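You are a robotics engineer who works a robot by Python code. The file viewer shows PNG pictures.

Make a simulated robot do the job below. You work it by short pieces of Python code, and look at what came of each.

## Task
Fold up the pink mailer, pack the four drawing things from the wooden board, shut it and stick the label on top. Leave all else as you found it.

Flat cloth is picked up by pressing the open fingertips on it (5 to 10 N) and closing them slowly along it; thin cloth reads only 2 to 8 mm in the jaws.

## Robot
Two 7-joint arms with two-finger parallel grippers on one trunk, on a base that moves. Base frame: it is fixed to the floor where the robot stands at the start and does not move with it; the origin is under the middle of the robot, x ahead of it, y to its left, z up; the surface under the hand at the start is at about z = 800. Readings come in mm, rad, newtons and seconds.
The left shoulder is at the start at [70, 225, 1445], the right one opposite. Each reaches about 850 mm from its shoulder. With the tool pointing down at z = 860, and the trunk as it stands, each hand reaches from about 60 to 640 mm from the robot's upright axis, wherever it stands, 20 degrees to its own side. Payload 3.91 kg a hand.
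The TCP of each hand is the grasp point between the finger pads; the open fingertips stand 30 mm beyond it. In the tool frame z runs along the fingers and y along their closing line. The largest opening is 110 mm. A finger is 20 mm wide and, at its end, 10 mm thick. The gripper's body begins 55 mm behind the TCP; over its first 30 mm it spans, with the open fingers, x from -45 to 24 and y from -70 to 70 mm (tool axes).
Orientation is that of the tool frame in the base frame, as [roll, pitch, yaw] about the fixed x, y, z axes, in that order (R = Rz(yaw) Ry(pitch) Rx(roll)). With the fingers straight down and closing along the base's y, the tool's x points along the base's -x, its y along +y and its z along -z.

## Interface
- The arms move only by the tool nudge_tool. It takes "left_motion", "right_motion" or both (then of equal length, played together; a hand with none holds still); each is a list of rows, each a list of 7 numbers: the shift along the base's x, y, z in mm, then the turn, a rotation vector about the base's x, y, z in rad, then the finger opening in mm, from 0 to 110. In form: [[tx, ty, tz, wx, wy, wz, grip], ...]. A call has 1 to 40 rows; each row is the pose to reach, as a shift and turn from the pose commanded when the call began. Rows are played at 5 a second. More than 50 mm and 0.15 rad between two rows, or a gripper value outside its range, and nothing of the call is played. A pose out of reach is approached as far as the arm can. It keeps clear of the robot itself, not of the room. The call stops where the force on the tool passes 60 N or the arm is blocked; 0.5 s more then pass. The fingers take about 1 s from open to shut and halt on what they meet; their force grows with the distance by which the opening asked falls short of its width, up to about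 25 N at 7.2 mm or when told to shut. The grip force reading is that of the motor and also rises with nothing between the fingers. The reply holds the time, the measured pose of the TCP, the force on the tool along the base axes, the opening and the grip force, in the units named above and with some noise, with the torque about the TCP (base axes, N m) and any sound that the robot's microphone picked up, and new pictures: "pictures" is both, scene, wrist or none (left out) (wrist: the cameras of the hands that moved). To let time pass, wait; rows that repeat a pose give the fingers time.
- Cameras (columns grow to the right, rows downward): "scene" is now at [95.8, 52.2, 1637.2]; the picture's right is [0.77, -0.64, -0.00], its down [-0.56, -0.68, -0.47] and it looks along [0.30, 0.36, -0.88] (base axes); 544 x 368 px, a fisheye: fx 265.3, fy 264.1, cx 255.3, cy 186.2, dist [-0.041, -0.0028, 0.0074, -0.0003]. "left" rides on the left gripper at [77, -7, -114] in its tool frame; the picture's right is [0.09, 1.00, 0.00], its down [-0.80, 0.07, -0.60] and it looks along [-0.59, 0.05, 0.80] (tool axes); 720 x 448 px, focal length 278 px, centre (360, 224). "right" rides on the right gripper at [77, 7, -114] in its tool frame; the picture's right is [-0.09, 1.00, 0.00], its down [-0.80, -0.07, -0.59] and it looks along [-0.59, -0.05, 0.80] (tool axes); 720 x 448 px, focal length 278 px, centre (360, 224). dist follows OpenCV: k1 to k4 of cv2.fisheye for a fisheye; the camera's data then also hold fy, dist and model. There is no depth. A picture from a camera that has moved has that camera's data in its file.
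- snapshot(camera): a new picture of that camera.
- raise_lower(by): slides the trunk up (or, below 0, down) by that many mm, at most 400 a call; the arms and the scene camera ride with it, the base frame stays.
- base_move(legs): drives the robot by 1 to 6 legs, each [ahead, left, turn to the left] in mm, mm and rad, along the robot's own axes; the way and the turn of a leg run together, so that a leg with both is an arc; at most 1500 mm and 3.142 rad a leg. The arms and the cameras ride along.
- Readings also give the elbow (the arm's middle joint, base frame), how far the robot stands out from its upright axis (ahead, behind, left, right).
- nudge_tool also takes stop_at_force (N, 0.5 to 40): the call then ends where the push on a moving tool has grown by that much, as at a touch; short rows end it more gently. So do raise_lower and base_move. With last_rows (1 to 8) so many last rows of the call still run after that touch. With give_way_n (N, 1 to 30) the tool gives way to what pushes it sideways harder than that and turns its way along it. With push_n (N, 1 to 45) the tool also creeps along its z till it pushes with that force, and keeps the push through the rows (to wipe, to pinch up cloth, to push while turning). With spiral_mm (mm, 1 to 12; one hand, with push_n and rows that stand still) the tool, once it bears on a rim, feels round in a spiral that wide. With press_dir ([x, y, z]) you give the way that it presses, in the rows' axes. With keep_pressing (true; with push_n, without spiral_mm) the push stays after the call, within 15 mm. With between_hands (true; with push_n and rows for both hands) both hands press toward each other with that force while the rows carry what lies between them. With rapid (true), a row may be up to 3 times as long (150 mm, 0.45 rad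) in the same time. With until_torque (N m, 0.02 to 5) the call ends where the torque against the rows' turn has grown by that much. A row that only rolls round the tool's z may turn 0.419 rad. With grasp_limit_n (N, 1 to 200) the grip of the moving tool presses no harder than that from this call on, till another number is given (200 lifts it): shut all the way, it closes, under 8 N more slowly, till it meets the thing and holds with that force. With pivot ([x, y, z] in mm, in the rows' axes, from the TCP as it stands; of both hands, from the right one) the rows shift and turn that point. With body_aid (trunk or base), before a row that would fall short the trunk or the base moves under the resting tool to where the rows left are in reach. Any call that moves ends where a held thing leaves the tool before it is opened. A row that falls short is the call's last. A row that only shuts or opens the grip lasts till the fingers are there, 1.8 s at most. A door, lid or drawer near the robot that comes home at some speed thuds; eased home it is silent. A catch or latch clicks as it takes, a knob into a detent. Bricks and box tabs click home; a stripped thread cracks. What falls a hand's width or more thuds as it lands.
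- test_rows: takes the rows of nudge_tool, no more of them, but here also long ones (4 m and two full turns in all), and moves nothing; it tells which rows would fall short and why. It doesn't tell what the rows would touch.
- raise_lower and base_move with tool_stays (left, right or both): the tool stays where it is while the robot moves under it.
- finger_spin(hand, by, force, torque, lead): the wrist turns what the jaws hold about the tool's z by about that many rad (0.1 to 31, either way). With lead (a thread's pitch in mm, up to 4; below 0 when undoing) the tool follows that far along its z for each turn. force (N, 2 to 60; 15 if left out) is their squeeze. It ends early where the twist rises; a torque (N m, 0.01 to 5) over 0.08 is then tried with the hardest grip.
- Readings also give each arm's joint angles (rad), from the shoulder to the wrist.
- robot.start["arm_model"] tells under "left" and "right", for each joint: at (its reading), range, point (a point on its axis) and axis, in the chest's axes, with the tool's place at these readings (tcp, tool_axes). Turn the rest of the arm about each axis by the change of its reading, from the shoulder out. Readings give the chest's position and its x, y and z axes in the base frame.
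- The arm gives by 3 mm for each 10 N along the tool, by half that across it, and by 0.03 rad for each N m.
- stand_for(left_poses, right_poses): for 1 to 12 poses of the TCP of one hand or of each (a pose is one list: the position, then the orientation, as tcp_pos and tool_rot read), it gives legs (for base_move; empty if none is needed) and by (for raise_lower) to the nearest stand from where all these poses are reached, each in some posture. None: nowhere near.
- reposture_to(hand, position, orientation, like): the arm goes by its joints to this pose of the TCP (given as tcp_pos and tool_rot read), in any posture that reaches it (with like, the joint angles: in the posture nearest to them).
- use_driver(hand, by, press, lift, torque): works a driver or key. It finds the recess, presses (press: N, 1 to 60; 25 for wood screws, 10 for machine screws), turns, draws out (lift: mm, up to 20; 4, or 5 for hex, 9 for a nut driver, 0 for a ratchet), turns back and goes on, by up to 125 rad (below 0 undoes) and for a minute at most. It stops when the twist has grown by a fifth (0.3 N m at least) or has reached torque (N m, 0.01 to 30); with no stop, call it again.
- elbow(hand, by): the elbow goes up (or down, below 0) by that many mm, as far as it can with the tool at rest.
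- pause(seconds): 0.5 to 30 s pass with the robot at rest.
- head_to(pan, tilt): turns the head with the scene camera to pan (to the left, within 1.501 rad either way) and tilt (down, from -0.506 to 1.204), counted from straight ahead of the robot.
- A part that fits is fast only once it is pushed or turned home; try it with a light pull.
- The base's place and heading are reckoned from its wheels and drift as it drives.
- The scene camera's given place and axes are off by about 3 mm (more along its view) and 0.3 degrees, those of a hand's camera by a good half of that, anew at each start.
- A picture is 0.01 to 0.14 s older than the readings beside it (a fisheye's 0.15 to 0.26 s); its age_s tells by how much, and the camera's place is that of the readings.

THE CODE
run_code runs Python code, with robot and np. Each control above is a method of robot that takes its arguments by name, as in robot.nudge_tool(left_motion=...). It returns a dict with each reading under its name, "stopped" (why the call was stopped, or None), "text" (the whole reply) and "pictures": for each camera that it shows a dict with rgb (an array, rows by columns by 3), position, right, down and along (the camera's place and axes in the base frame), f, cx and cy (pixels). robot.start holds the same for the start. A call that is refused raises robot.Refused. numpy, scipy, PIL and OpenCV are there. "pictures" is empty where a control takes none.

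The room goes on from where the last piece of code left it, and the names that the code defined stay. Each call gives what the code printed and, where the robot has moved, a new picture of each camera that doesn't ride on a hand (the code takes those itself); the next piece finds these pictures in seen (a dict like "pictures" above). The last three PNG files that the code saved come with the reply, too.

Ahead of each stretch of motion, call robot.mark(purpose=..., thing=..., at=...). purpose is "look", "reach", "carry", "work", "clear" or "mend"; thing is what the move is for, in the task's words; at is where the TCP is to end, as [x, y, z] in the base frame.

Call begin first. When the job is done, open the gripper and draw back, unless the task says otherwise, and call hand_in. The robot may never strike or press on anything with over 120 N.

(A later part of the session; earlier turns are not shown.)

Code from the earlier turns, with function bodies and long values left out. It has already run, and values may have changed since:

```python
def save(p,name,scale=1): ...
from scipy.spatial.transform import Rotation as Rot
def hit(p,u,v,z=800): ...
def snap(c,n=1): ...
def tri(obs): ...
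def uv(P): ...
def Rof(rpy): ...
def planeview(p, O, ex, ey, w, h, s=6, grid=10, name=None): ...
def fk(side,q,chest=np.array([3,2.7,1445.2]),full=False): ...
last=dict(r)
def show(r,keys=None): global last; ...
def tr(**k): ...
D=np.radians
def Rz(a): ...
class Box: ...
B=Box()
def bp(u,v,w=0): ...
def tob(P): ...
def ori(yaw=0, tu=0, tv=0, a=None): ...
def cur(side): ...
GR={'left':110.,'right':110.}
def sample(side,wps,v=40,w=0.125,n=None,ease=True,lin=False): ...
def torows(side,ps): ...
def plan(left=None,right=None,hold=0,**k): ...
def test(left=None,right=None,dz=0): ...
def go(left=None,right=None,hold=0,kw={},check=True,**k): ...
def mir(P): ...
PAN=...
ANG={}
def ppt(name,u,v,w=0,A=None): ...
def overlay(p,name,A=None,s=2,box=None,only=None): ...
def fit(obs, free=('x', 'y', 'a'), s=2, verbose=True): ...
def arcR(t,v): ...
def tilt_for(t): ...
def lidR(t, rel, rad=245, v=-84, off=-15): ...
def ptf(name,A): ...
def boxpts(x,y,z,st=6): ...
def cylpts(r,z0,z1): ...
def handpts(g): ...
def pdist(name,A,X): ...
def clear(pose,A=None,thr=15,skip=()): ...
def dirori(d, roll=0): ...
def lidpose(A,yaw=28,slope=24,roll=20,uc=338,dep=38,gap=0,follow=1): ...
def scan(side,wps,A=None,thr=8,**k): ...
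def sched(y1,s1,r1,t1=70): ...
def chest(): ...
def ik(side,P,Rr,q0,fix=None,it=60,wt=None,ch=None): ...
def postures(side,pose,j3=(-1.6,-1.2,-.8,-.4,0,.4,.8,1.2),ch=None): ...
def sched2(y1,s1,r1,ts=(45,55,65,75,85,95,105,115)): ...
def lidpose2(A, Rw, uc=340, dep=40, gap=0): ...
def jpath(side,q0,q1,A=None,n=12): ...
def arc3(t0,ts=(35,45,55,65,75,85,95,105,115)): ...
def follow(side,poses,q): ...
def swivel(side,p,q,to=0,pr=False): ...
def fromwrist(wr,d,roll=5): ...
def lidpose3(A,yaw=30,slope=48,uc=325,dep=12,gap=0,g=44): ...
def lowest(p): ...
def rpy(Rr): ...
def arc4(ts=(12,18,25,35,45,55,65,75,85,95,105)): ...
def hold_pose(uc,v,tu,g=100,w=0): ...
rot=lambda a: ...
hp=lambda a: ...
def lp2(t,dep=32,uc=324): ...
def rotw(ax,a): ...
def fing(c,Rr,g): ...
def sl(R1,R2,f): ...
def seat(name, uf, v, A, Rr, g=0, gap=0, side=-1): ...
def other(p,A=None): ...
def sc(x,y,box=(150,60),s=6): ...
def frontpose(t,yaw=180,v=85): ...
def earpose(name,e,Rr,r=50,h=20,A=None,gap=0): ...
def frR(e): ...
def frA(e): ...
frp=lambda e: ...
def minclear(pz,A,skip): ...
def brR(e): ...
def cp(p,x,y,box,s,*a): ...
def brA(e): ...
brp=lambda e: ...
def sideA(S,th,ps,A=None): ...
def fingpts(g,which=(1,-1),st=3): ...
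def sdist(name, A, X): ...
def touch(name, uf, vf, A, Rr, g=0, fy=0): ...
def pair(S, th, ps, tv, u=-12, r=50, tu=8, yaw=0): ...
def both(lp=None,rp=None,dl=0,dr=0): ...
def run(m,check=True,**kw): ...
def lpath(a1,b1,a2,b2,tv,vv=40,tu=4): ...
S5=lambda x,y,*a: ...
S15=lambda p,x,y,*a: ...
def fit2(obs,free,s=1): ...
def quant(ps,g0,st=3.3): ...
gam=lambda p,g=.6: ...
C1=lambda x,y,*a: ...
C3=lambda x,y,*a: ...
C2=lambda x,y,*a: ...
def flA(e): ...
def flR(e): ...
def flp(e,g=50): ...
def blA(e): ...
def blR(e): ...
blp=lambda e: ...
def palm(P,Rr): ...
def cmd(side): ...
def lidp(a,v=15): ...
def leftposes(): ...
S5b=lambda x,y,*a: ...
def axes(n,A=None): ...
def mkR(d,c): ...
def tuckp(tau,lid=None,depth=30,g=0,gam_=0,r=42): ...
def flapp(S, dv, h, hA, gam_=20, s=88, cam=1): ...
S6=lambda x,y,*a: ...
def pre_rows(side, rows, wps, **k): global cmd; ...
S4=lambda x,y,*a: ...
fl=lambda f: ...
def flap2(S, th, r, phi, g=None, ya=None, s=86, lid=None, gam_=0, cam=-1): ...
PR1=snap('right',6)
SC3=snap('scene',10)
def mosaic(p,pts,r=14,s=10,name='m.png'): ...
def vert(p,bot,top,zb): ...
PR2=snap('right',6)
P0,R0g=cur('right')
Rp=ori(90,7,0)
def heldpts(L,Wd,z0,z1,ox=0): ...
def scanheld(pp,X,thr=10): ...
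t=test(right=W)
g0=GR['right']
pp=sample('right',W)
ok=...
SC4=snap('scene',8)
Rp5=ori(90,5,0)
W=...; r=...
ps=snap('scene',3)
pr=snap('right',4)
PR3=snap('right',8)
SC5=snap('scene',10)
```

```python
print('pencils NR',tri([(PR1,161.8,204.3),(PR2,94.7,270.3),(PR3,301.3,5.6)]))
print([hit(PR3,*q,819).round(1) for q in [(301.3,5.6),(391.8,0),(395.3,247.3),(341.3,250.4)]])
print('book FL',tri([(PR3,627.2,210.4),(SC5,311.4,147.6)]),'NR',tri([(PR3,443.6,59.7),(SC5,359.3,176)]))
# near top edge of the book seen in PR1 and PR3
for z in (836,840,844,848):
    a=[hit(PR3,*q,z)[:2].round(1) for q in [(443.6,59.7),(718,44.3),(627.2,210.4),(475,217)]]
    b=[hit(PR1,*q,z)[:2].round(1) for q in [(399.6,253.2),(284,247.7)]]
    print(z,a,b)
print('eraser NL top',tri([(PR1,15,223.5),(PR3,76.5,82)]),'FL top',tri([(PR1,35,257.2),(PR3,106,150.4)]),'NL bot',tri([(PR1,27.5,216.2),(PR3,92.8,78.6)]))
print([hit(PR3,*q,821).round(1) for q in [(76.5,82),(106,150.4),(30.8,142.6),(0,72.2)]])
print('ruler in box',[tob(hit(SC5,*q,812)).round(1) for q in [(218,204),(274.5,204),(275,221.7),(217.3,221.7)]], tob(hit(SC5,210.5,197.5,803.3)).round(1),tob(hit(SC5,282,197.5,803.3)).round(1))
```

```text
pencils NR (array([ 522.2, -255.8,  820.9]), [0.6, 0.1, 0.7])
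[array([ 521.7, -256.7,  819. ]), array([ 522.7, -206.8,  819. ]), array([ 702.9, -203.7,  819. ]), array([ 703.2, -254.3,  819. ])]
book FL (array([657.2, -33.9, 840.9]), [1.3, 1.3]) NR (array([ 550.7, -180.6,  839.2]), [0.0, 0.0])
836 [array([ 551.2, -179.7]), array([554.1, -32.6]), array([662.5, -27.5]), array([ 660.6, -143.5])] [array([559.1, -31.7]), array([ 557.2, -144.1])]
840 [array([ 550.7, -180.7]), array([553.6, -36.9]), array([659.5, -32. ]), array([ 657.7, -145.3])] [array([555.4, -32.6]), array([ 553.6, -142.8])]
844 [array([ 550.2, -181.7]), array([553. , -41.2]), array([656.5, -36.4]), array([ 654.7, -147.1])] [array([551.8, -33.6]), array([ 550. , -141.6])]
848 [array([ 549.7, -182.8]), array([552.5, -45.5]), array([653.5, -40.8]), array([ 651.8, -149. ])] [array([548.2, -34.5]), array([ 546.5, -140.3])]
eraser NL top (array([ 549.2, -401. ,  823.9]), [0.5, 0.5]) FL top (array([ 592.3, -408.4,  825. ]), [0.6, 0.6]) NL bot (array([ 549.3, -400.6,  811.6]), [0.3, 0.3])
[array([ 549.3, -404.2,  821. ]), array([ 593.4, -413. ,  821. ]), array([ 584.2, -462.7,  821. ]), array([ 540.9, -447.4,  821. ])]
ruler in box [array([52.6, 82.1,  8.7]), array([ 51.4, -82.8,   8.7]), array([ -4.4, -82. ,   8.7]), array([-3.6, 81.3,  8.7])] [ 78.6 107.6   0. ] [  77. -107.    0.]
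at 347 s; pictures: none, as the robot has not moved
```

```python
Rg=ori(0.9,0,0,a=0);G=np.array([612.,-230.4,811.])
r=go(right=[(G+[0,0,22],Rg,62,25),(G,Rg,62,10)])
P0,R0g=cur('right');print(P0)
X=heldpts(181,50,-7,3,-(612.4-P0[0]))
if np.linalg.norm(last['right_contact_force'])<3 and abs(P0[1]-G[1])<3:
    r=run(both(rp=[(G,Rg,0.)]*3))
    P0,R0g=cur('right');dv=612.4-P0[0];print('offset',dv)
    Rp=ori(90,0,0)
    W=[(P0+[-2,-3,30],R0g,0,18),(np.array([585,-228,875.]),ori(8,0,0,a=0),0),(np.array([470,-165,903.]),ori(48,0,0),0),(bp(-20,-190,105),ori(82,0,0),0),(bp(-30,-70,102),Rp,0),(bp(-30,-6-dv,88),Rp,0),(bp(-31,-dv,48),Rp,0,22)]
    pp=sample('right',W,v=45)
    md=min(min(pdist(n,ANG,X@p[1].T+p[0]) for n in PAN if not n.startswith('slot')) for p in pp)
    bad=[(i,clear(p,ANG,8)) for i,p in enumerate([(a,b,50) for a,b,c in pp]) if clear(p,ANG,8)];print(len(pp),'held min',md,bad)
    if 45<last['right_opening']<53 and md>8:
        robot.mark(purpose='carry',thing='orange pencils',at=list(map(float,bp(-31,0,41))))
        r=run(both(rp=pp))
ps=snap('scene',3); pr=snap('right',3);overlay(ps,'o.png',s=4,box=(150,100,440,280),only=['lid','DL','DR','tuck','OL','F','OR']);overlay(pr,'r.png',s=1.5,only=['base','Bk','F','IR','IL','lid'])
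```

```text
rows 5
t 348.5 stopped: None
left [442.2, 384.0, 966.0] [-1.569, 1.332, -3.04] F [-0.5, -0.3, -0.6] T [-0.02, 0.0, 0.01] open 54.0 0.0 q [0.4, 1.026, -0.808, 1.304, -0.965, 1.176, 0.365] elb [151.6, 617.9, 1164.6]
right [612.4, -229.9, 840.7] [-3.141, 0.0, -3.129] F [-0.5, -0.1, 0.7] T [-0.01, -0.02, -0.01] open 62.6 0.0 q [1.269, 0.445, -1.913, 0.461, -1.094, 0.279, 1.702] elb [345.9, -192.6, 1221.4]
  > right joints allow a turn about the tool's z of: [1.571, -5.236]
  tip right [ 191.4 -405.5    7.4]
[ 612.40022389 -229.9177782   810.70000527]
rows 3
t 350.1 stopped: None
left [442.2, 384.1, 965.9] [-1.569, 1.332, -3.04] F [0.4, -0.5, 0.2] T [0.01, -0.02, -0.03] open 54.0 0.1 q [0.4, 1.025, -0.808, 1.302, -0.967, 1.176, 0.365] elb [151.6, 617.9, 1164.6]
right [612.6, -231.6, 839.2] [3.142, -0.003, -3.129] F [0.2, -0.3, 0.9] T [0.03, -0.05, -0.03] open 48.7 13.2 q [1.269, 0.438, -1.918, 0.447, -1.1, 0.288, 1.696] elb [349.0, -189.6, 1223.2]
  > right joints allow a turn about the tool's z of: [1.571, -5.236]
  tip right [ 191.4 -407.2    5.9]
offset -0.11016116132861953
22 held min 13.257541202039015 []
rows 22
t 355.3 stopped: None
left [443.2, 383.4, 965.9] [-1.568, 1.332, -3.038] F [0.3, 0.2, 0.3] T [-0.03, 0.01, -0.02] open 54.0 0.1 q [0.407, 1.021, -0.822, 1.297, -0.958, 1.178, 0.365] elb [154.6, 617.5, 1165.7]
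right [379.6, 172.4, 881.2] [-3.141, 0.003, -1.553] F [-1.1, -0.1, 0.2] T [-0.01, -0.02, 0.01] open 48.6 14.7 q [1.419, 0.105, -1.967, 1.625, -1.161, -0.176, 1.506] elb [378.8, -91.7, 1262.7]
  > right joints allow a turn about the tool's z of: [1.571, -4.887]
  tip right [-34.4   0.9  47.9]
at 355 s; pictures: scene, o.png, r.png
```

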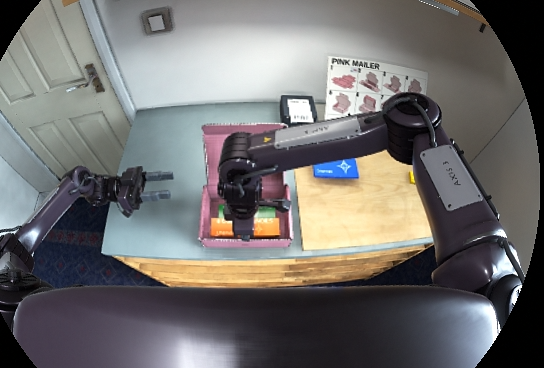

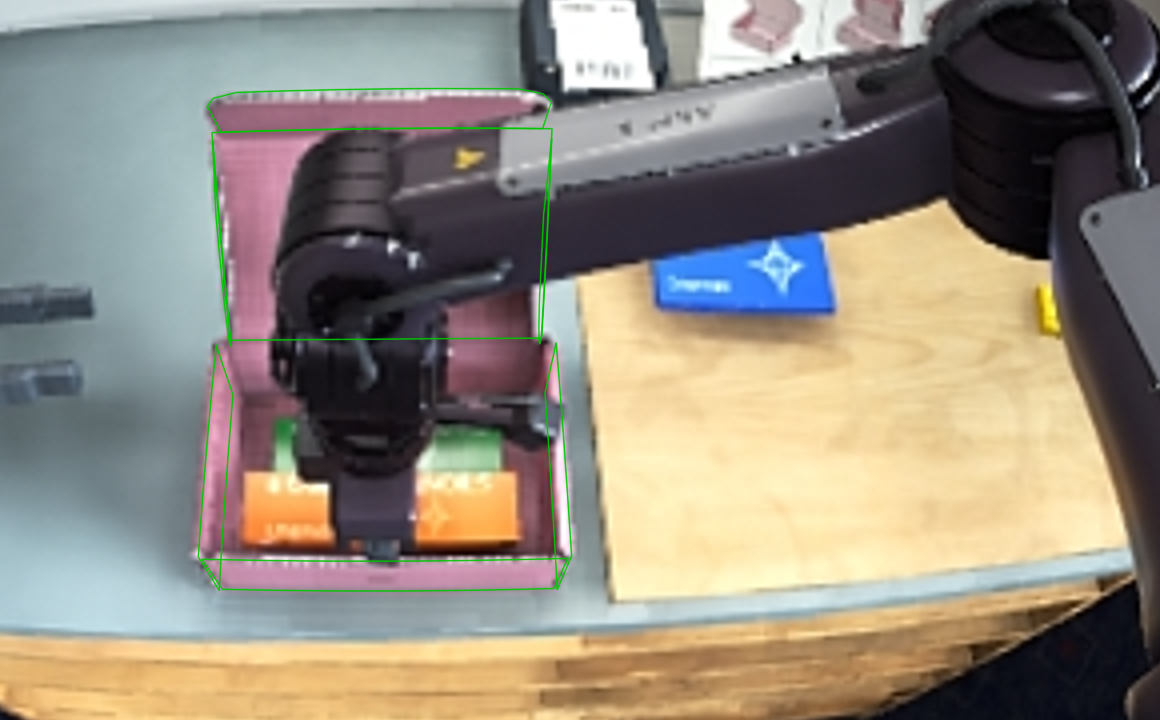

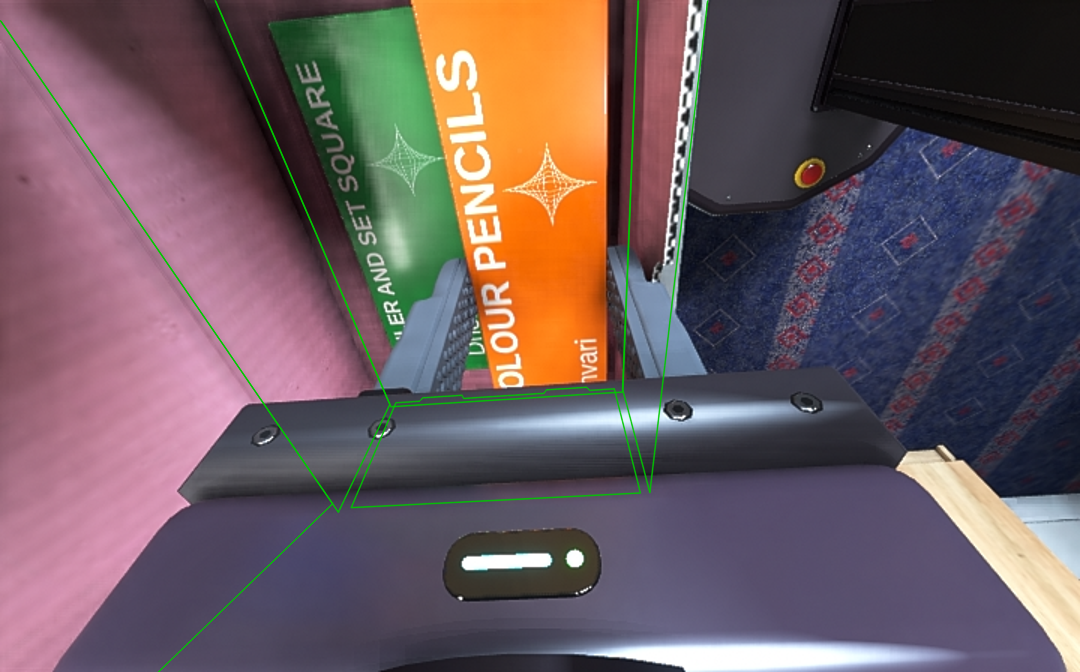

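```python
print('ruler front edge',tob(hit(pr,487/1.5-.2,368/1.5-.2,812)).round(1),'back right',tob(hit(pr,270/1.5-.2,22/1.5-.2,812)).round(1),'front wall top',tob(hit(pr,690/1.5-.2,3,803.3+74)).round(1),tob(hit(pr,703/1.5-.2,3,803.3+74)).round(1))
Rp=ori(90,0,0)
r=go(right=[(bp(-29.5,0,25),Rp,0,14),(bp(-29.5,0,11),Rp,0,7)])
pr=snap('right',3);overlay(pr,'r.png',s=1.5,only=['base','Bk','F','IR','IL','lid'])
```

```text
ruler front edge [ 4.9 82.5  8.7] back right [ 54.9 -84.9   8.7] front wall top [-74.4 -76.3  74. ] [-77.3 -76.   74. ]
rows 5
t 356.6 stopped: None
left [443.2, 383.4, 965.8] [-1.567, 1.329, -3.036] F [-0.2, 0.9, -1.1] T [-0.01, -0.01, 0.02] open 54.0 0.0 q [0.407, 1.021, -0.822, 1.297, -0.958, 1.178, 0.365] elb [154.6, 617.5, 1165.7]
right [385.9, 171.5, 845.3] [3.141, -0.005, -1.553] F [-0.2, -0.9, -0.3] T [0.0, 0.0, -0.02] open 48.6 14.7 q [1.353, 0.073, -2.012, 1.513, -1.107, -0.194, 1.436] elb [372.2, -83.1, 1241.4]
  > right joints allow a turn about the tool's z of: [1.745, -4.712]
  tip right [-28.1  -0.3  12. ]
at 357 s; pictures: scene, r.png
```

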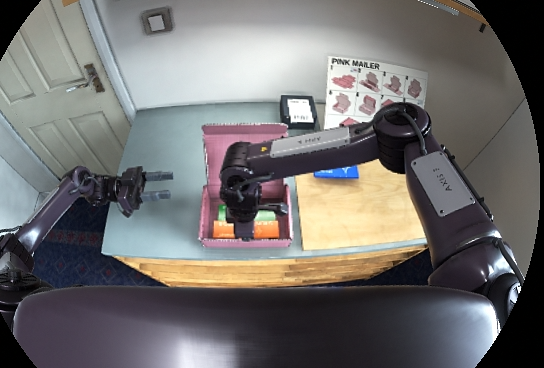

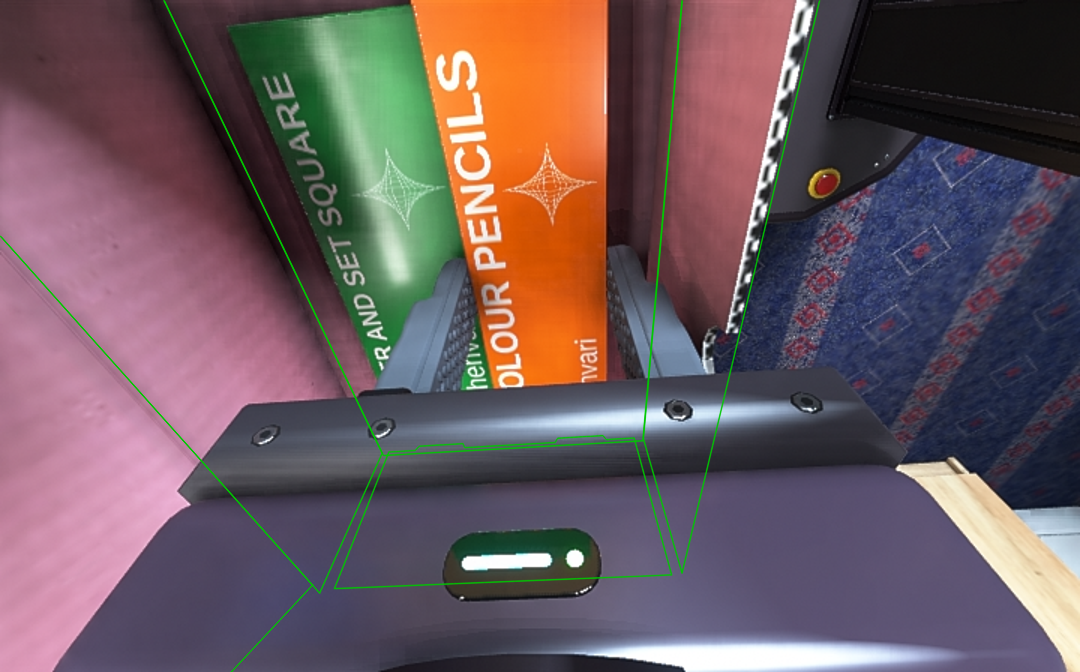

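```python
P1,R1=cur('right');Rg=ori(90-1.0,0,0,a=0)
P1=bp(-30.5,0,10.5)
rows=[(P1,R1,48.6-8),(P1,R1,55.),(P1,R1,55.)]
rows[0]=(P1,R1,0.)
W=[(bp(-28,0,45),Rp,55,25),(bp(-26,-10,90),Rp,55),(bp(-24,-110,102),Rp,70),(bp(10,-205,100),Rp,100),(np.array([545,-100,890.]),Rg,110),(np.array([605,-107,862.]),Rg,110,22)]
rows=pre_rows('right',rows,W,v=45)
bad=[(i,clear(p,ANG,8)) for i,p in enumerate(rows[5:]) if clear(p,ANG,8)];print(len(rows),bad,[round(p[2]) for p in rows])
if not bad:
    robot.mark(purpose='reach',thing='blue book',at=[605,-107,858])
    r=run(both(rp=rows))
ps=snap('scene',3); pr=snap('right',6);overlay(ps,'o.png',s=4,box=(150,100,440,280),only=['lid','DL','DR','tuck','OL','F','OR']);save(pr,'r.png',1.5)
```

```text
18 [] [0, 55, 55, 55, 55, 55, 58, 66, 75, 90, 100, 105, 108, 110, 110, 110, 110, 110]
rows 18
t 361.1 stopped: None
left [443.0, 383.1, 966.1] [-1.569, 1.329, -3.037] F [0.3, -1.0, 0.4] T [-0.01, 0.01, 0.01] open 54.0 0.1 q [0.407, 1.025, -0.822, 1.297, -0.958, 1.182, 0.363] elb [154.6, 617.8, 1165.0]
right [605.6, -107.6, 894.7] [3.135, 0.002, -1.583] F [-1.1, -0.5, 0.3] T [0.02, -0.02, 0.0] open 107.7 0.0 q [1.506, 0.456, -2.096, 0.986, -1.065, 0.246, 0.632] elb [359.9, -194.0, 1282.6]
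  > right joints allow a turn about the tool's z of: [2.793, -3.84]
  tip right [ 186.5 -283.    61.4]
at 361 s; pictures: scene, o.png, r.png
```

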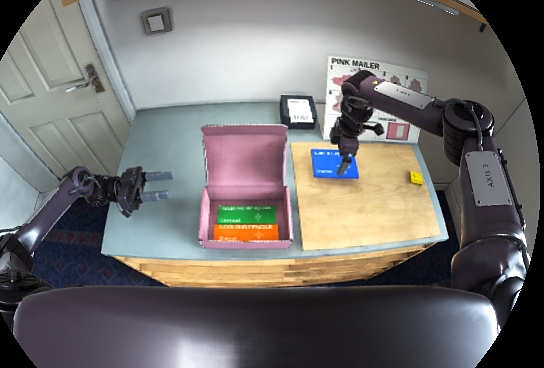

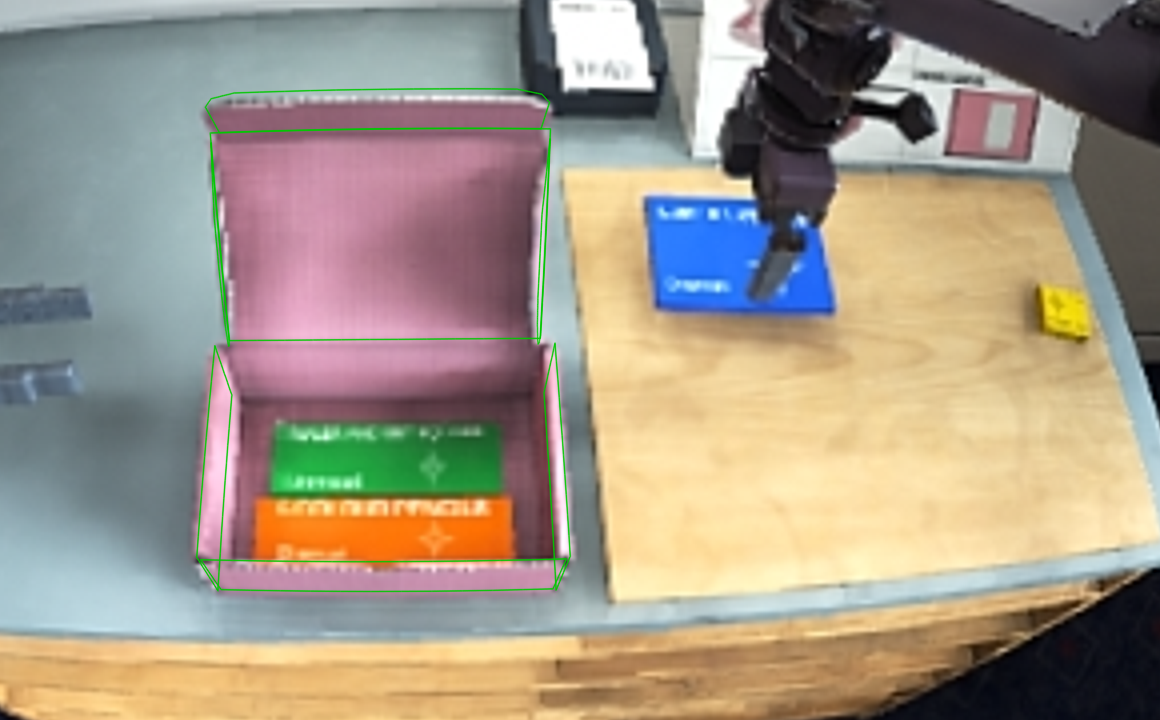

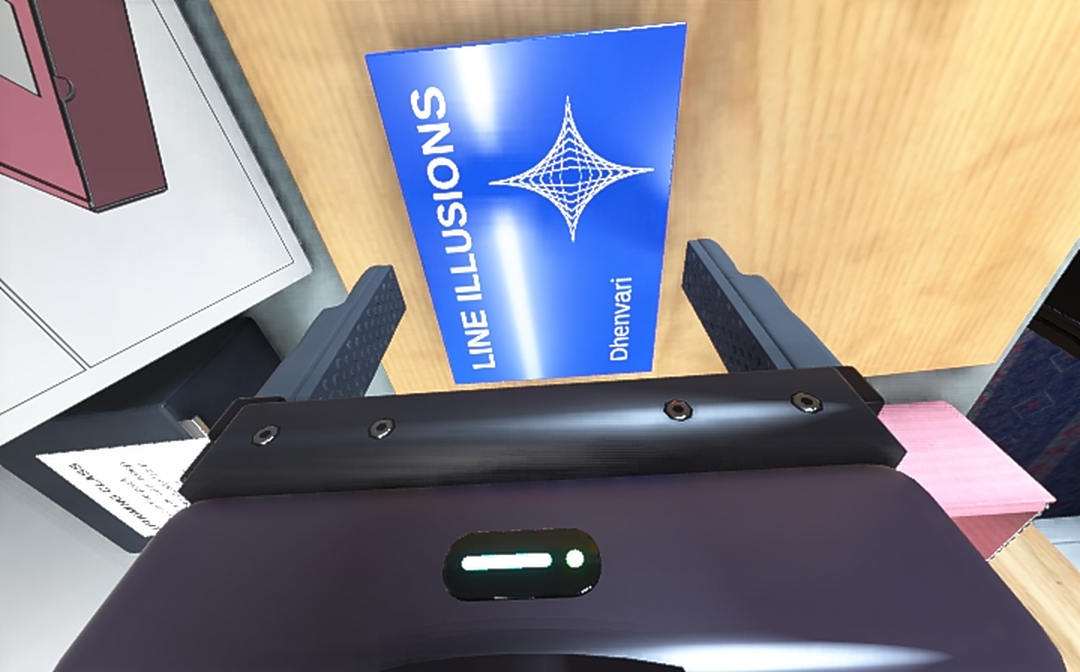

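```python
PR4=snap('right',10)
mosaic(PR4,[(243,37),(457,15),(435,247),(303,255),(262,178),(270,205),(460,161),(455,190)],name='m1.png')
s=robot.snapshot(camera='right');print({k:v for k,v in s.items() if 'open' in k})
```

```text
{}
at 361 s; pictures: m1.png
```

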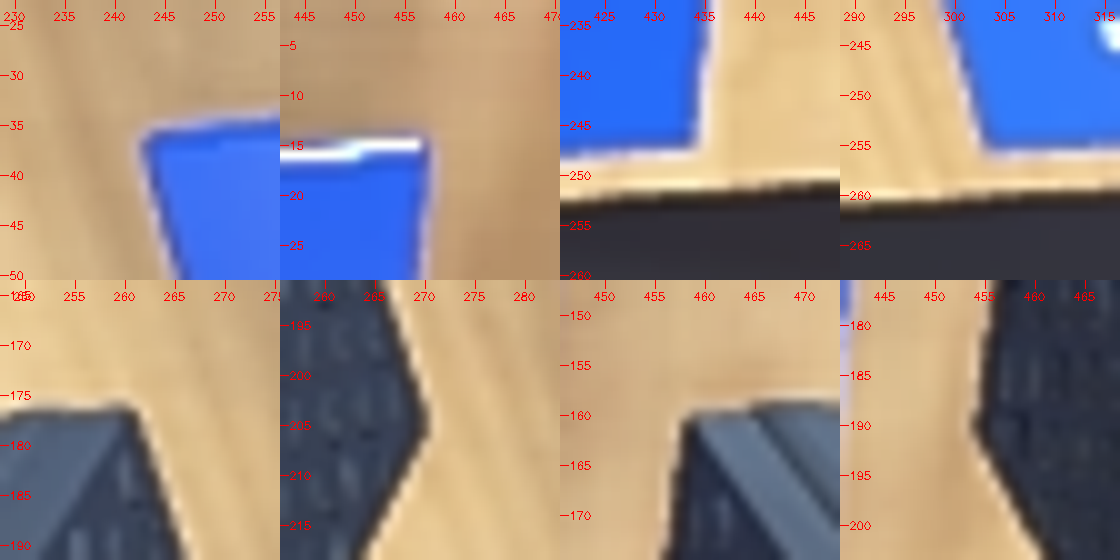

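```python
bk=[(242.5,35.8),(457.7,14.2),(434.2,247.5),(302.9,255.6)]
print('NR',tri([(PR4,*bk[1]),(PR3,443.6,59.7)]),'FL',tri([(PR4,*bk[3]),(PR3,627.2,210.4)]),'NL',tri([(PR4,*bk[2]),(PR1,399.6,253.2)]))
for z in (839,841,843):
    c=np.array([hit(PR4,*q,z)[:2] for q in bk]);print(z,c.round(1).tolist(),'w',np.linalg.norm(c[0]-c[1]).round(1),np.linalg.norm(c[2]-c[3]).round(1),'l',np.linalg.norm(c[1]-c[2]).round(1),c.mean(0).round(1),np.degrees(np.arctan2(*(c[2]+c[3]-c[0]-c[1]))).round(2))
P,Rr=cur('right');print(P)
f=np.array([hit(PR4,*q,P[2]-.5)[:2] for q in [(261,176.3),(270.6,205.5),(457.8,159.8),(453.8,190.3)]]);print(f.round(1).tolist(),f.mean(0).round(1))
```

```text
NR (array([ 550.7, -180.8,  839.9]), [0.1, 0.1]) FL (array([659.9, -32. , 839.4]), [0.5, 0.5]) NL (array([553.7, -33. , 842. ]), [0.1, 0.1])
839 [[657.2, -182.8], [550.5, -180.9], [553.0, -30.1], [660.2, -32.3]] w 106.7 107.2 l 150.9 [ 605.2 -106.5] 1.03
841 [[656.5, -182.9], [551.1, -181.0], [553.5, -31.9], [659.5, -34.1]] w 105.4 106.0 l 149.1 [ 605.1 -107.5] 1.03
843 [[655.8, -182.9], [551.7, -181.0], [554.0, -33.8], [658.7, -35.9]] w 104.1 104.7 l 147.3 [ 605.1 -108.4] 1.03
[ 605.40296874 -107.53759225  864.70071194]
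[[661.1, -117.8], [661.4, -98.0], [550.7, -116.6], [550.9, -97.4]] [ 606.  -107.4]
at 361 s; pictures: none, as the robot has not moved
```

```python
Rg=ori(90-1.03,0,0,a=0);G=np.array([604.6,-107.5,0])
rows=[(G+[0,0,z],Rg,110.) for z in (859,854,850,847,845)]
r=run(both(rp=rows),stop_at_force=3)
P,Rr=cur('right');print(P)
pr=snap('right',6);save(pr,'r.png',1.5)
```

```text
rows 5
t 362.6 stopped: None
left [443.2, 383.2, 965.9] [-1.569, 1.329, -3.037] F [-0.3, 0.3, -0.3] T [0.01, -0.02, 0.03] open 54.0 0.1 q [0.407, 1.023, -0.824, 1.297, -0.958, 1.182, 0.363] elb [154.6, 617.8, 1165.0]
right [604.9, -105.8, 872.5] [-3.137, 0.003, -1.592] F [-0.6, 0.2, 0.3] T [-0.01, 0.01, -0.01] open 107.7 0.2 q [1.464, 0.442, -2.094, 0.956, -1.031, 0.23, 0.637] elb [359.2, -191.4, 1274.1]
  > right joints allow a turn about the tool's z of: [2.793, -3.84]
  tip right [ 186.2 -281.1   39.2]
[ 605.03965632 -105.71294252  842.50045138]
at 363 s; pictures: scene, r.png
```

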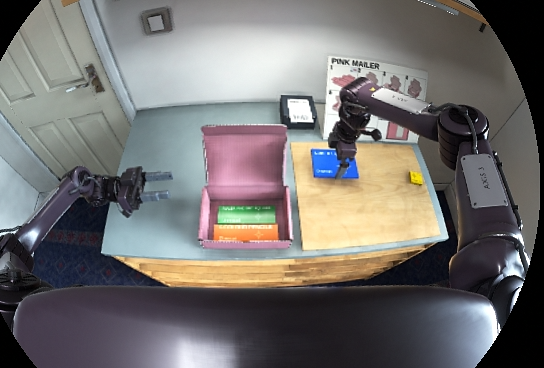

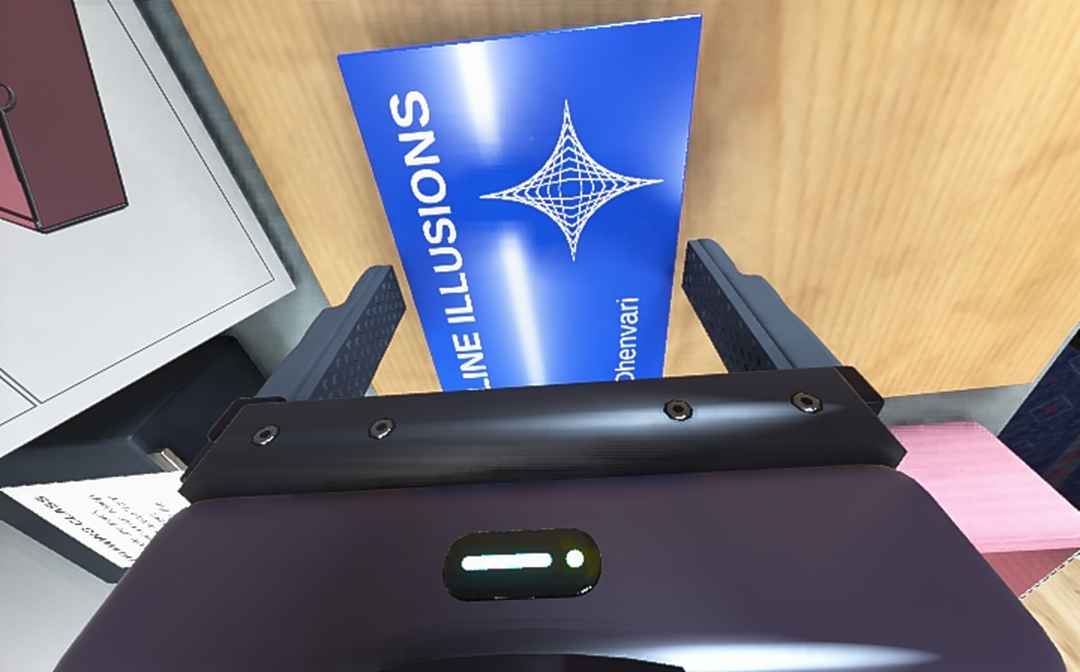

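```python
G=np.array([605.0,-106.5,0])
rows=[(G+[0,0,z],Rg,110.) for z in (840,837,834,831.5)]
r=run(both(rp=rows),stop_at_force=4)
P0,R0g=cur('right');print(P0)
if r['stopped'] is None:
    r=run(both(rp=[(P0,R0g,0.)]*3),grasp_limit_n=200)
    pr=snap('right',3);save(pr,'r.png',1.5)
```

```text
rows 4
t 363.8 stopped: None
left [443.3, 383.2, 965.9] [-1.569, 1.329, -3.037] F [-0.3, -0.4, 0.1] T [0.02, -0.02, -0.02] open 54.0 0.0 q [0.407, 1.023, -0.824, 1.297, -0.958, 1.182, 0.363] elb [154.6, 617.8, 1165.0]
right [605.1, -107.3, 861.2] [-3.139, 0.003, -1.592] F [-0.2, 0.1, 0.3] T [-0.01, 0.0, -0.05] open 107.7 0.1 q [1.436, 0.426, -2.098, 0.918, -1.012, 0.236, 0.625] elb [358.1, -186.9, 1270.3]
  > right joints allow a turn about the tool's z of: [2.793, -3.84]
  tip right [ 186.3 -282.6   27.9]
[ 605.17967021 -107.21166976  831.20023583]
rows 3
t 365.7 stopped: None
left [443.2, 383.2, 965.9] [-1.569, 1.329, -3.037] F [0.2, 0.1, 0.7] T [-0.01, 0.02, 0.0] open 54.0 0.1 q [0.407, 1.025, -0.824, 1.297, -0.958, 1.182, 0.363] elb [154.6, 617.8, 1165.0]
right [604.6, -107.2, 861.5] [-3.139, 0.002, -1.591] F [0.4, 0.2, -0.3] T [0.04, -0.08, -0.05] open 104.8 24.5 q [1.436, 0.424, -2.098, 0.916, -1.016, 0.237, 0.625] elb [360.1, -185.7, 1267.5]
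  > right joints allow a turn about the tool's z of: [2.793, -3.84]
  tip right [ 185.8 -282.6   28.2]
at 366 s; pictures: scene, r.png
```

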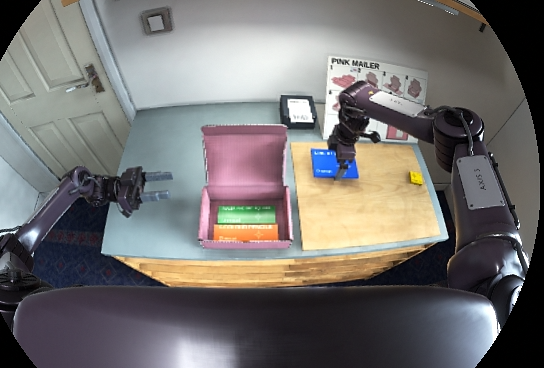

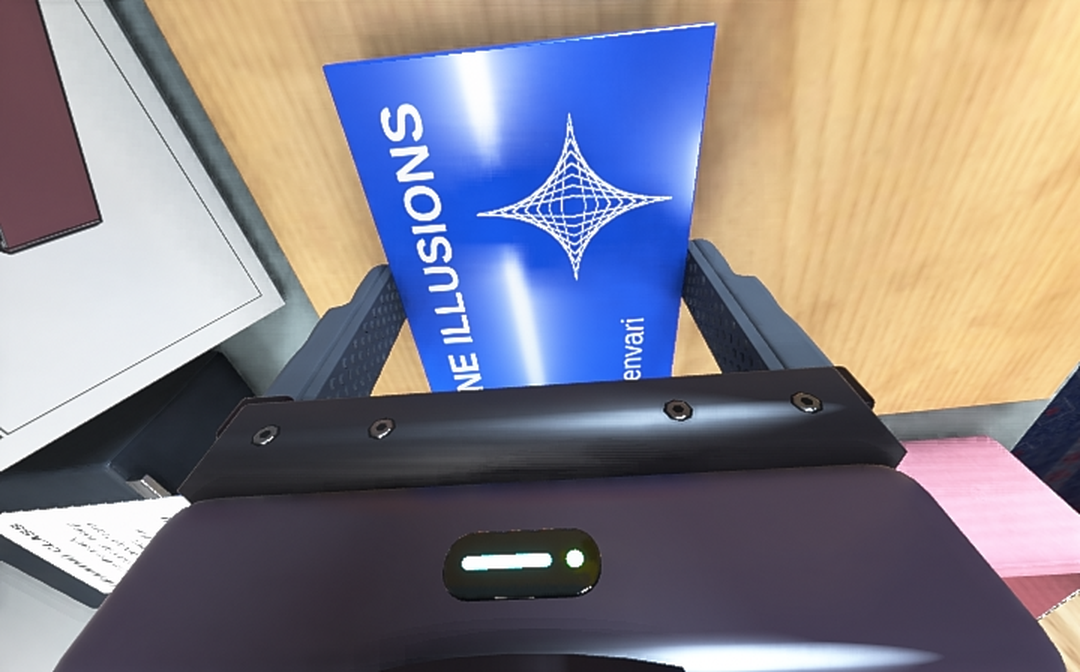

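```python
P0,R0g=cur('right');Rp=ori(90,0,0)
X=heldpts(149,106,-10,3,0)
W=[(P0+[0,0,26],R0g,0,14),(np.array([545,-98,885.]),R0g,0),(bp(15,-225,102),Rp,0),(bp(-20,-130,104),Rp,0),(bp(-18,-40,102),Rp,0),(bp(0,-2,92),Rp,0,22),(bp(2.5,0,50),Rp,0,18)]
pp=sample('right',W,v=38)
md=[round(min(pdist(n,ANG,X@p[1].T+p[0]) for n in PAN if not n.startswith('slot'))) for p in pp]
bad=[(i,clear(p,ANG,8)) for i,p in enumerate([(a,b,105) for a,b,c in pp]) if clear(p,ANG,8)];print(len(pp),'held min',md,bad)
if min(md)>8 and all(min(c.values())>4 for i,c in bad):
    robot.mark(purpose='carry',thing='blue book',at=list(map(float,bp(2.5,0,43))))
    r=run(both(rp=pp))
ps=snap('scene',3); pr=snap('right',3);overlay(ps,'o.png',s=4,box=(150,100,440,280),only=['lid','DL','DR','tuck','OL','F','OR']);overlay(pr,'r.png',s=1.5,only=['base','Bk','F','IR','IL','lid'])
```

```text
18 held min [104, 104, 98, 79, 70, 61, 48, 33, 15, 23, 23, 22, 21, 19, 26, 26, 24, 24] [(10, {'fing-DR': 7.2})]
rows 18
t 369.7 stopped: None
left [443.4, 383.5, 965.8] [-1.568, 1.329, -3.036] F [0.3, -0.2, 0.3] T [-0.01, 0.0, 0.01] open 54.0 0.0 q [0.412, 1.014, -0.829, 1.285, -0.97, 1.18, 0.349] elb [155.5, 617.1, 1166.3]
right [415.6, 172.8, 882.4] [3.138, -0.005, -1.553] F [0.6, -0.3, -1.2] T [-0.01, 0.01, -0.01] open 104.8 25.1 q [1.414, 0.089, -1.95, 1.497, -1.171, -0.129, 1.405] elb [377.2, -88.7, 1266.4]
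  > right joints allow a turn about the tool's z of: [1.745, -4.887]
  tip right [ 1.5  0.5 49.1]
at 370 s; pictures: scene, o.png, r.png
```

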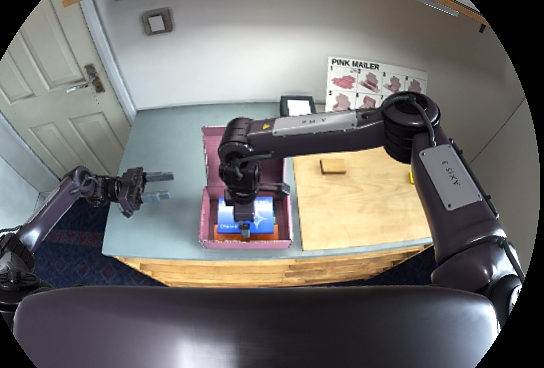

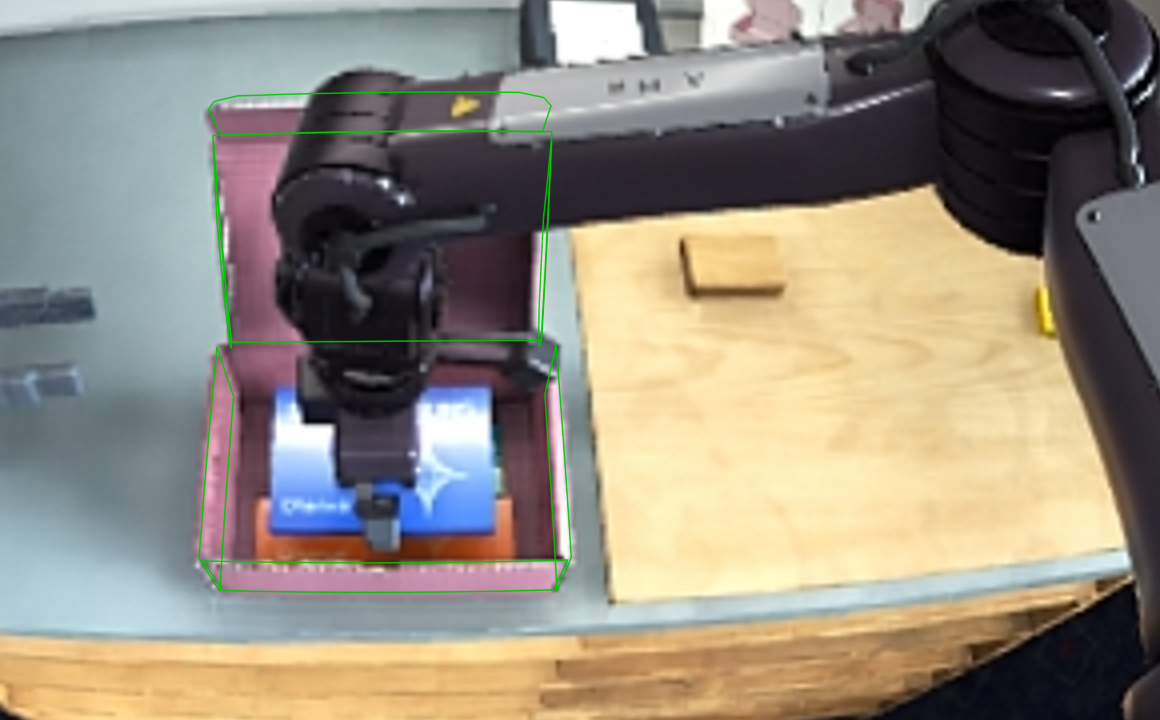

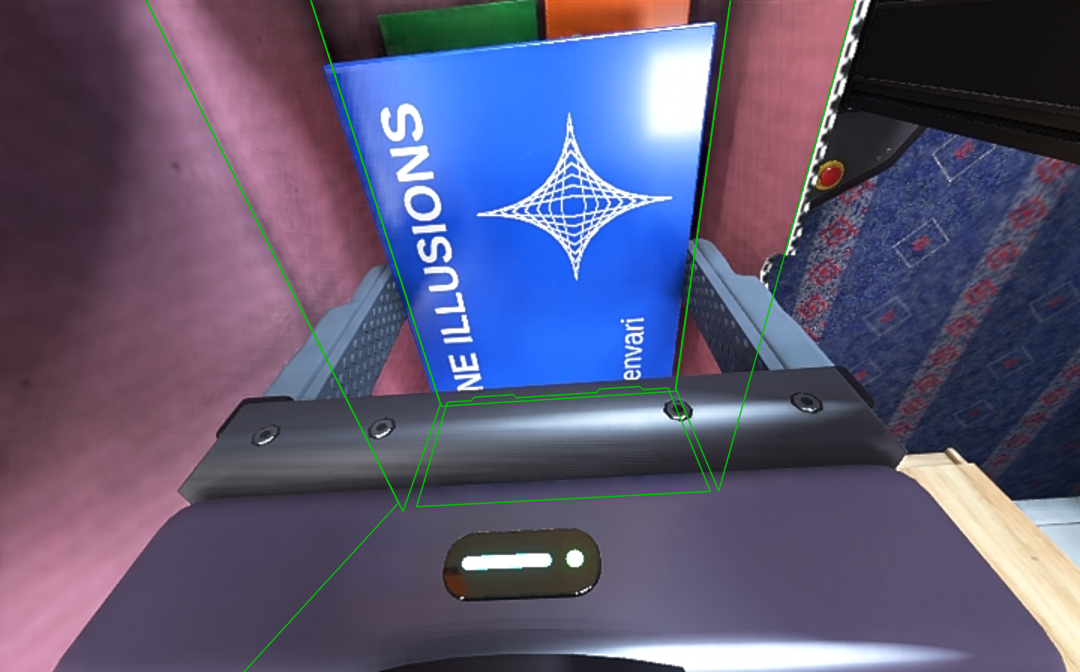

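```python
B.c=B.c+Rz(B.a)@np.array([-1.5,0,0])
r=go(right=[(bp(2.5,0,26),Rp,0,14),(bp(2.5,0,13.5),Rp,0,6)])
print(last['right_contact_force'])
def Rer(tilt): 
    R_=ori(90-10,0,0,a=0);return Rot.from_rotvec(R_[:,1]*D(tilt)).as_matrix()@R_
for t in (0,8,12,16):
    R_=Rer(t);print(t,R_[:,2].round(2),test(right=[(bp(-20,-150,110),Rp,60),(np.array([567,-429,813.]),R_,60)]))
pr=snap('right',3);overlay(pr,'r.png',s=1.5,only=['base','Bk','F','IR','IL','lid'])
```

```text
rows 5
t 371.0 stopped: None
left [443.3, 383.5, 965.8] [-1.571, 1.331, -3.035] F [-0.9, -0.5, 0.1] T [0.0, -0.02, -0.01] open 54.0 0.2 q [0.407, 1.018, -0.819, 1.292, -0.97, 1.176, 0.354] elb [155.5, 617.4, 1164.7]
right [414.3, 172.4, 847.1] [-3.139, 0.001, -1.553] F [-0.3, -0.3, -1.9] T [0.01, -0.01, -0.01] open 104.8 24.6 q [1.363, 0.07, -2.007, 1.436, -1.093, -0.155, 1.367] elb [373.0, -86.6, 1245.4]
  > right joints allow a turn about the tool's z of: [1.92, -4.712]
  tip right [ 1.9  0.3 13.8]
[-0.3, -0.3, -1.9]
0 [ 0.  0. -1.] right hand would fall short: row 2 (row 2: joint 3 at its end (1 is at the shoulder); short by 13.0 mm and 0.0 rad; another posture of the arm reaches the last pose; with body_aid the robot looks for a place from which the rows are in reach)
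8 [-0.02 -0.14 -0.99] right hand would fall short: row 2 (row 2: joint 3 at its end (1 is at the shoulder); short by 8.0 mm and 0.0 rad; another posture of the arm reaches the last pose; with body_aid the robot looks for a place from which the rows are in reach)
12 [-0.04 -0.2  -0.98] right hand would fall short: row 2 (row 2: joint 3 at its end (1 is at the shoulder); short by 6.0 mm and 0.0 rad; another posture of the arm reaches the last pose; with body_aid the robot looks for a place from which the rows are in reach)
16 [-0.05 -0.27 -0.96] right hand would fall short: row 2 (row 2: joint 3 at its end (1 is at the shoulder); short by 6.0 mm and 0.0 rad; another posture of the arm reaches the last pose; with body_aid the robot looks for a place from which the rows are in reach)
at 371 s; pictures: scene, r.png
```

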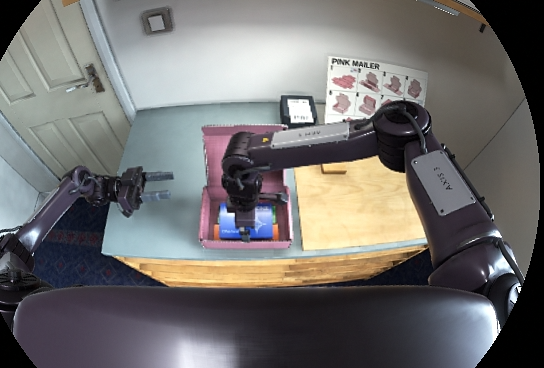

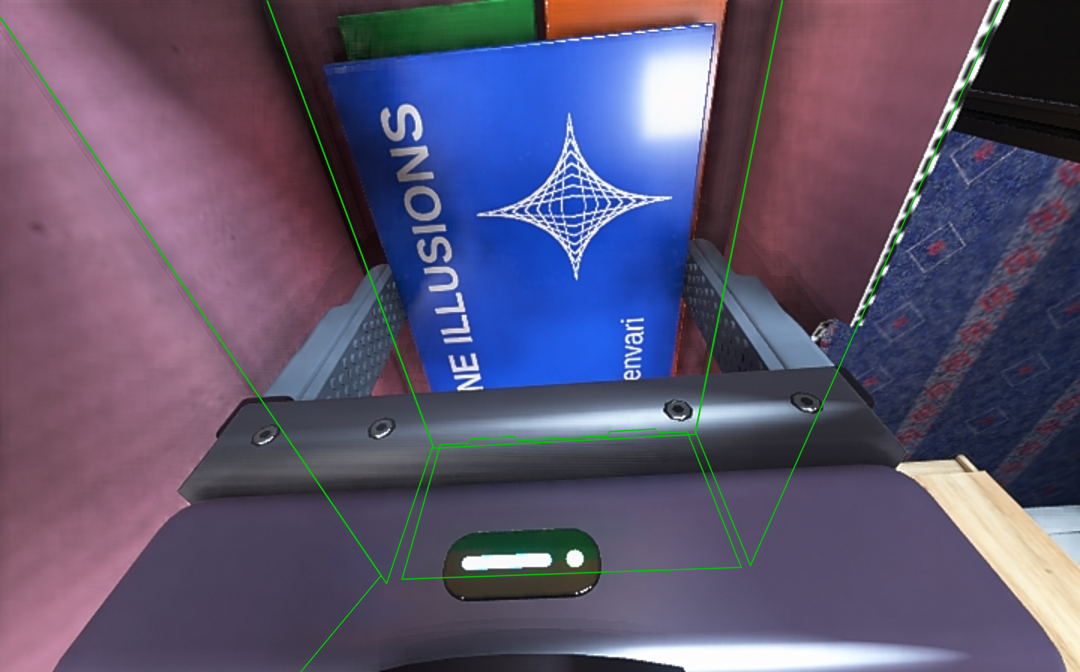

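```python
def Rer(yaw,tilt): 
    R_=ori(yaw-10,0,0,a=0);return Rot.from_rotvec(R_[:,1]*D(tilt)).as_matrix()@R_
for yaw in (0,90):
  for t in (0,10,18,25):
    R_=Rer(yaw,t);W=[(bp(-20,-150,110),Rp,60),(np.array([480,-260,900.]),Rer((yaw+90)/2,t/2),60),(np.array([560,-420,860.]),R_,60),(np.array([567,-429,813.]),R_,60)]
    print(yaw,t,R_[:,2].round(2),test(right=W)[:150],follow('right',W,last['right_joint angles'])[0].round(2))
```

```text
0 0 [ 0.  0. -1.] right hand would fall short: row 4 (row 4: joint 3 at its end (1 is at the shoulder); short by 19.0 mm and 0.0 rad; another posture of the arm reaches [ 1.11  0.55 -2.57  0.08 -0.29  1.08  2.41]
0 10 [-0.17  0.03 -0.98] right hand would fall short: row 3, 4 (row 3: joint 3 at its end (1 is at the shoulder); short by 39.0 mm and 0.175 rad; the last pose is in reach wit [ 1.14  0.52 -2.57  0.03 -0.03  1.32  2.72]
0 18 [-0.3   0.05 -0.95] right hand would fall short: row 3, 4 (row 3: joint 3 at its end (1 is at the shoulder); short by 74.0 mm and 0.314 rad; no clear posture reaches the  [ 1.31  0.6  -2.57  0.33 -0.    1.31  2.76]
0 25 [-0.42  0.07 -0.91] right hand would fall short: row 3, 4 (row 3: joint 3 at its end (1 is at the shoulder); short by 99.0 mm and 0.419 rad; no clear posture reaches the  [ 1.16  0.5  -2.57  0.03  0.    1.56  2.78]
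90 0 [ 0.  0. -1.] right hand would fall short: row 4 (row 4: joint 3 at its end (1 is at the shoulder); short by 21.0 mm and 0.0 rad; another posture of the arm reaches [ 1.11  0.55 -2.57  0.08 -0.29  1.08  0.84]
90 10 [-0.03 -0.17 -0.98] right hand would fall short: row 4 (row 4: joint 3 at its end (1 is at the shoulder); short by 8.0 mm and 0.0 rad; another posture of the arm reaches  [ 1.17  0.48 -2.57  0.15 -0.68  0.84  0.56]
90 18 [-0.05 -0.3  -0.95] every row is in reach [ 1.17  0.43 -2.57  0.17 -0.81  0.69  0.52]
90 25 [-0.07 -0.42 -0.91] right hand would fall short: row 4 (row 4: joint 3 at its end (1 is at the shoulder); short by 7.0 mm and 0.0 rad; another posture of the arm reaches  [ 1.17  0.38 -2.57  0.18 -0.86  0.61  0.56]
at 371 s; pictures: scene
```

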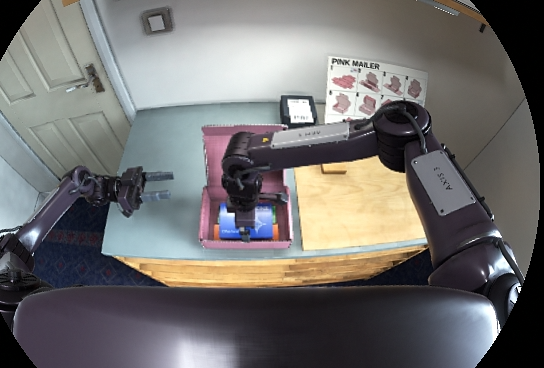

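```python
for t in (-10,-15,-20,-25):
    R_=Rer(0,t);W=[(bp(-20,-150,110),Rp,60),(np.array([480,-260,900.]),Rer(45,t/2),60),(np.array([553,-426,860.]),R_,60),(np.array([567,-429,813.]),R_,60)]
    print(t,R_[:,2].round(2),test(right=W)[:150],follow('right',W,last['right_joint angles'])[0].round(2))
    Rq=ori(0,-t,0);W2=[(bp(-20,-150,110),ori(0,-t,0),44),(bp(-10,0,95),Rq,44),(bp(0,0,26),Rq,44)]
    print('   place',test(right=W2)[:150],follow('right',W2,last['right_joint angles'])[0].round(2),clear(W2[-1],ANG,20),clear(W2[0],ANG,20))
```

```text
-10 [ 0.17 -0.03 -0.98] every row is in reach [ 1.24  0.8  -2.03  0.52 -0.78  0.42  1.75]
   place right hand would fall short: row 2 (row 2: joint 5, 7 at its end (1 is at the shoulder); short by 58.0 mm and 0.017 rad; another posture of the arm re [ 1.1   0.17 -1.67  1.52 -1.3  -0.62  2.86] {} {}
-15 [ 0.25 -0.04 -0.97] every row is in reach [ 1.25  0.94 -2.    0.74 -0.67  0.29  1.8 ]
   place right hand would fall short: row 2 (row 2: joint 5, 7 at its end (1 is at the shoulder); short by 93.0 mm and 0.0 rad; another posture of the arm reac [ 1.05  0.19 -1.65  1.57 -1.3  -0.77  2.86] {} {}
-20 [ 0.34 -0.06 -0.94] every row is in reach [ 1.25  1.03 -2.    0.88 -0.54  0.21  1.84]
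   place right hand would fall short: row 2 (row 2: joint 5, 7 at its end (1 is at the shoulder); short by 104.0 mm and 0.0 rad; another posture of the arm rea [ 0.99  0.21 -1.63  1.61 -1.28 -0.91  2.85] {} {}
-25 [ 0.42 -0.07 -0.91] every row is in reach [ 1.24  1.09 -2.02  0.99 -0.42  0.14  1.87]
   place right hand would fall short: row 2, 3 (row 2: joint 5, 7 at its end (1 is at the shoulder); short by 113.0 mm and 0.0 rad; another posture of the arm  [ 0.94  0.22 -1.63  1.64 -1.24 -1.05  2.82] {} {}
at 371 s; pictures: scene
```

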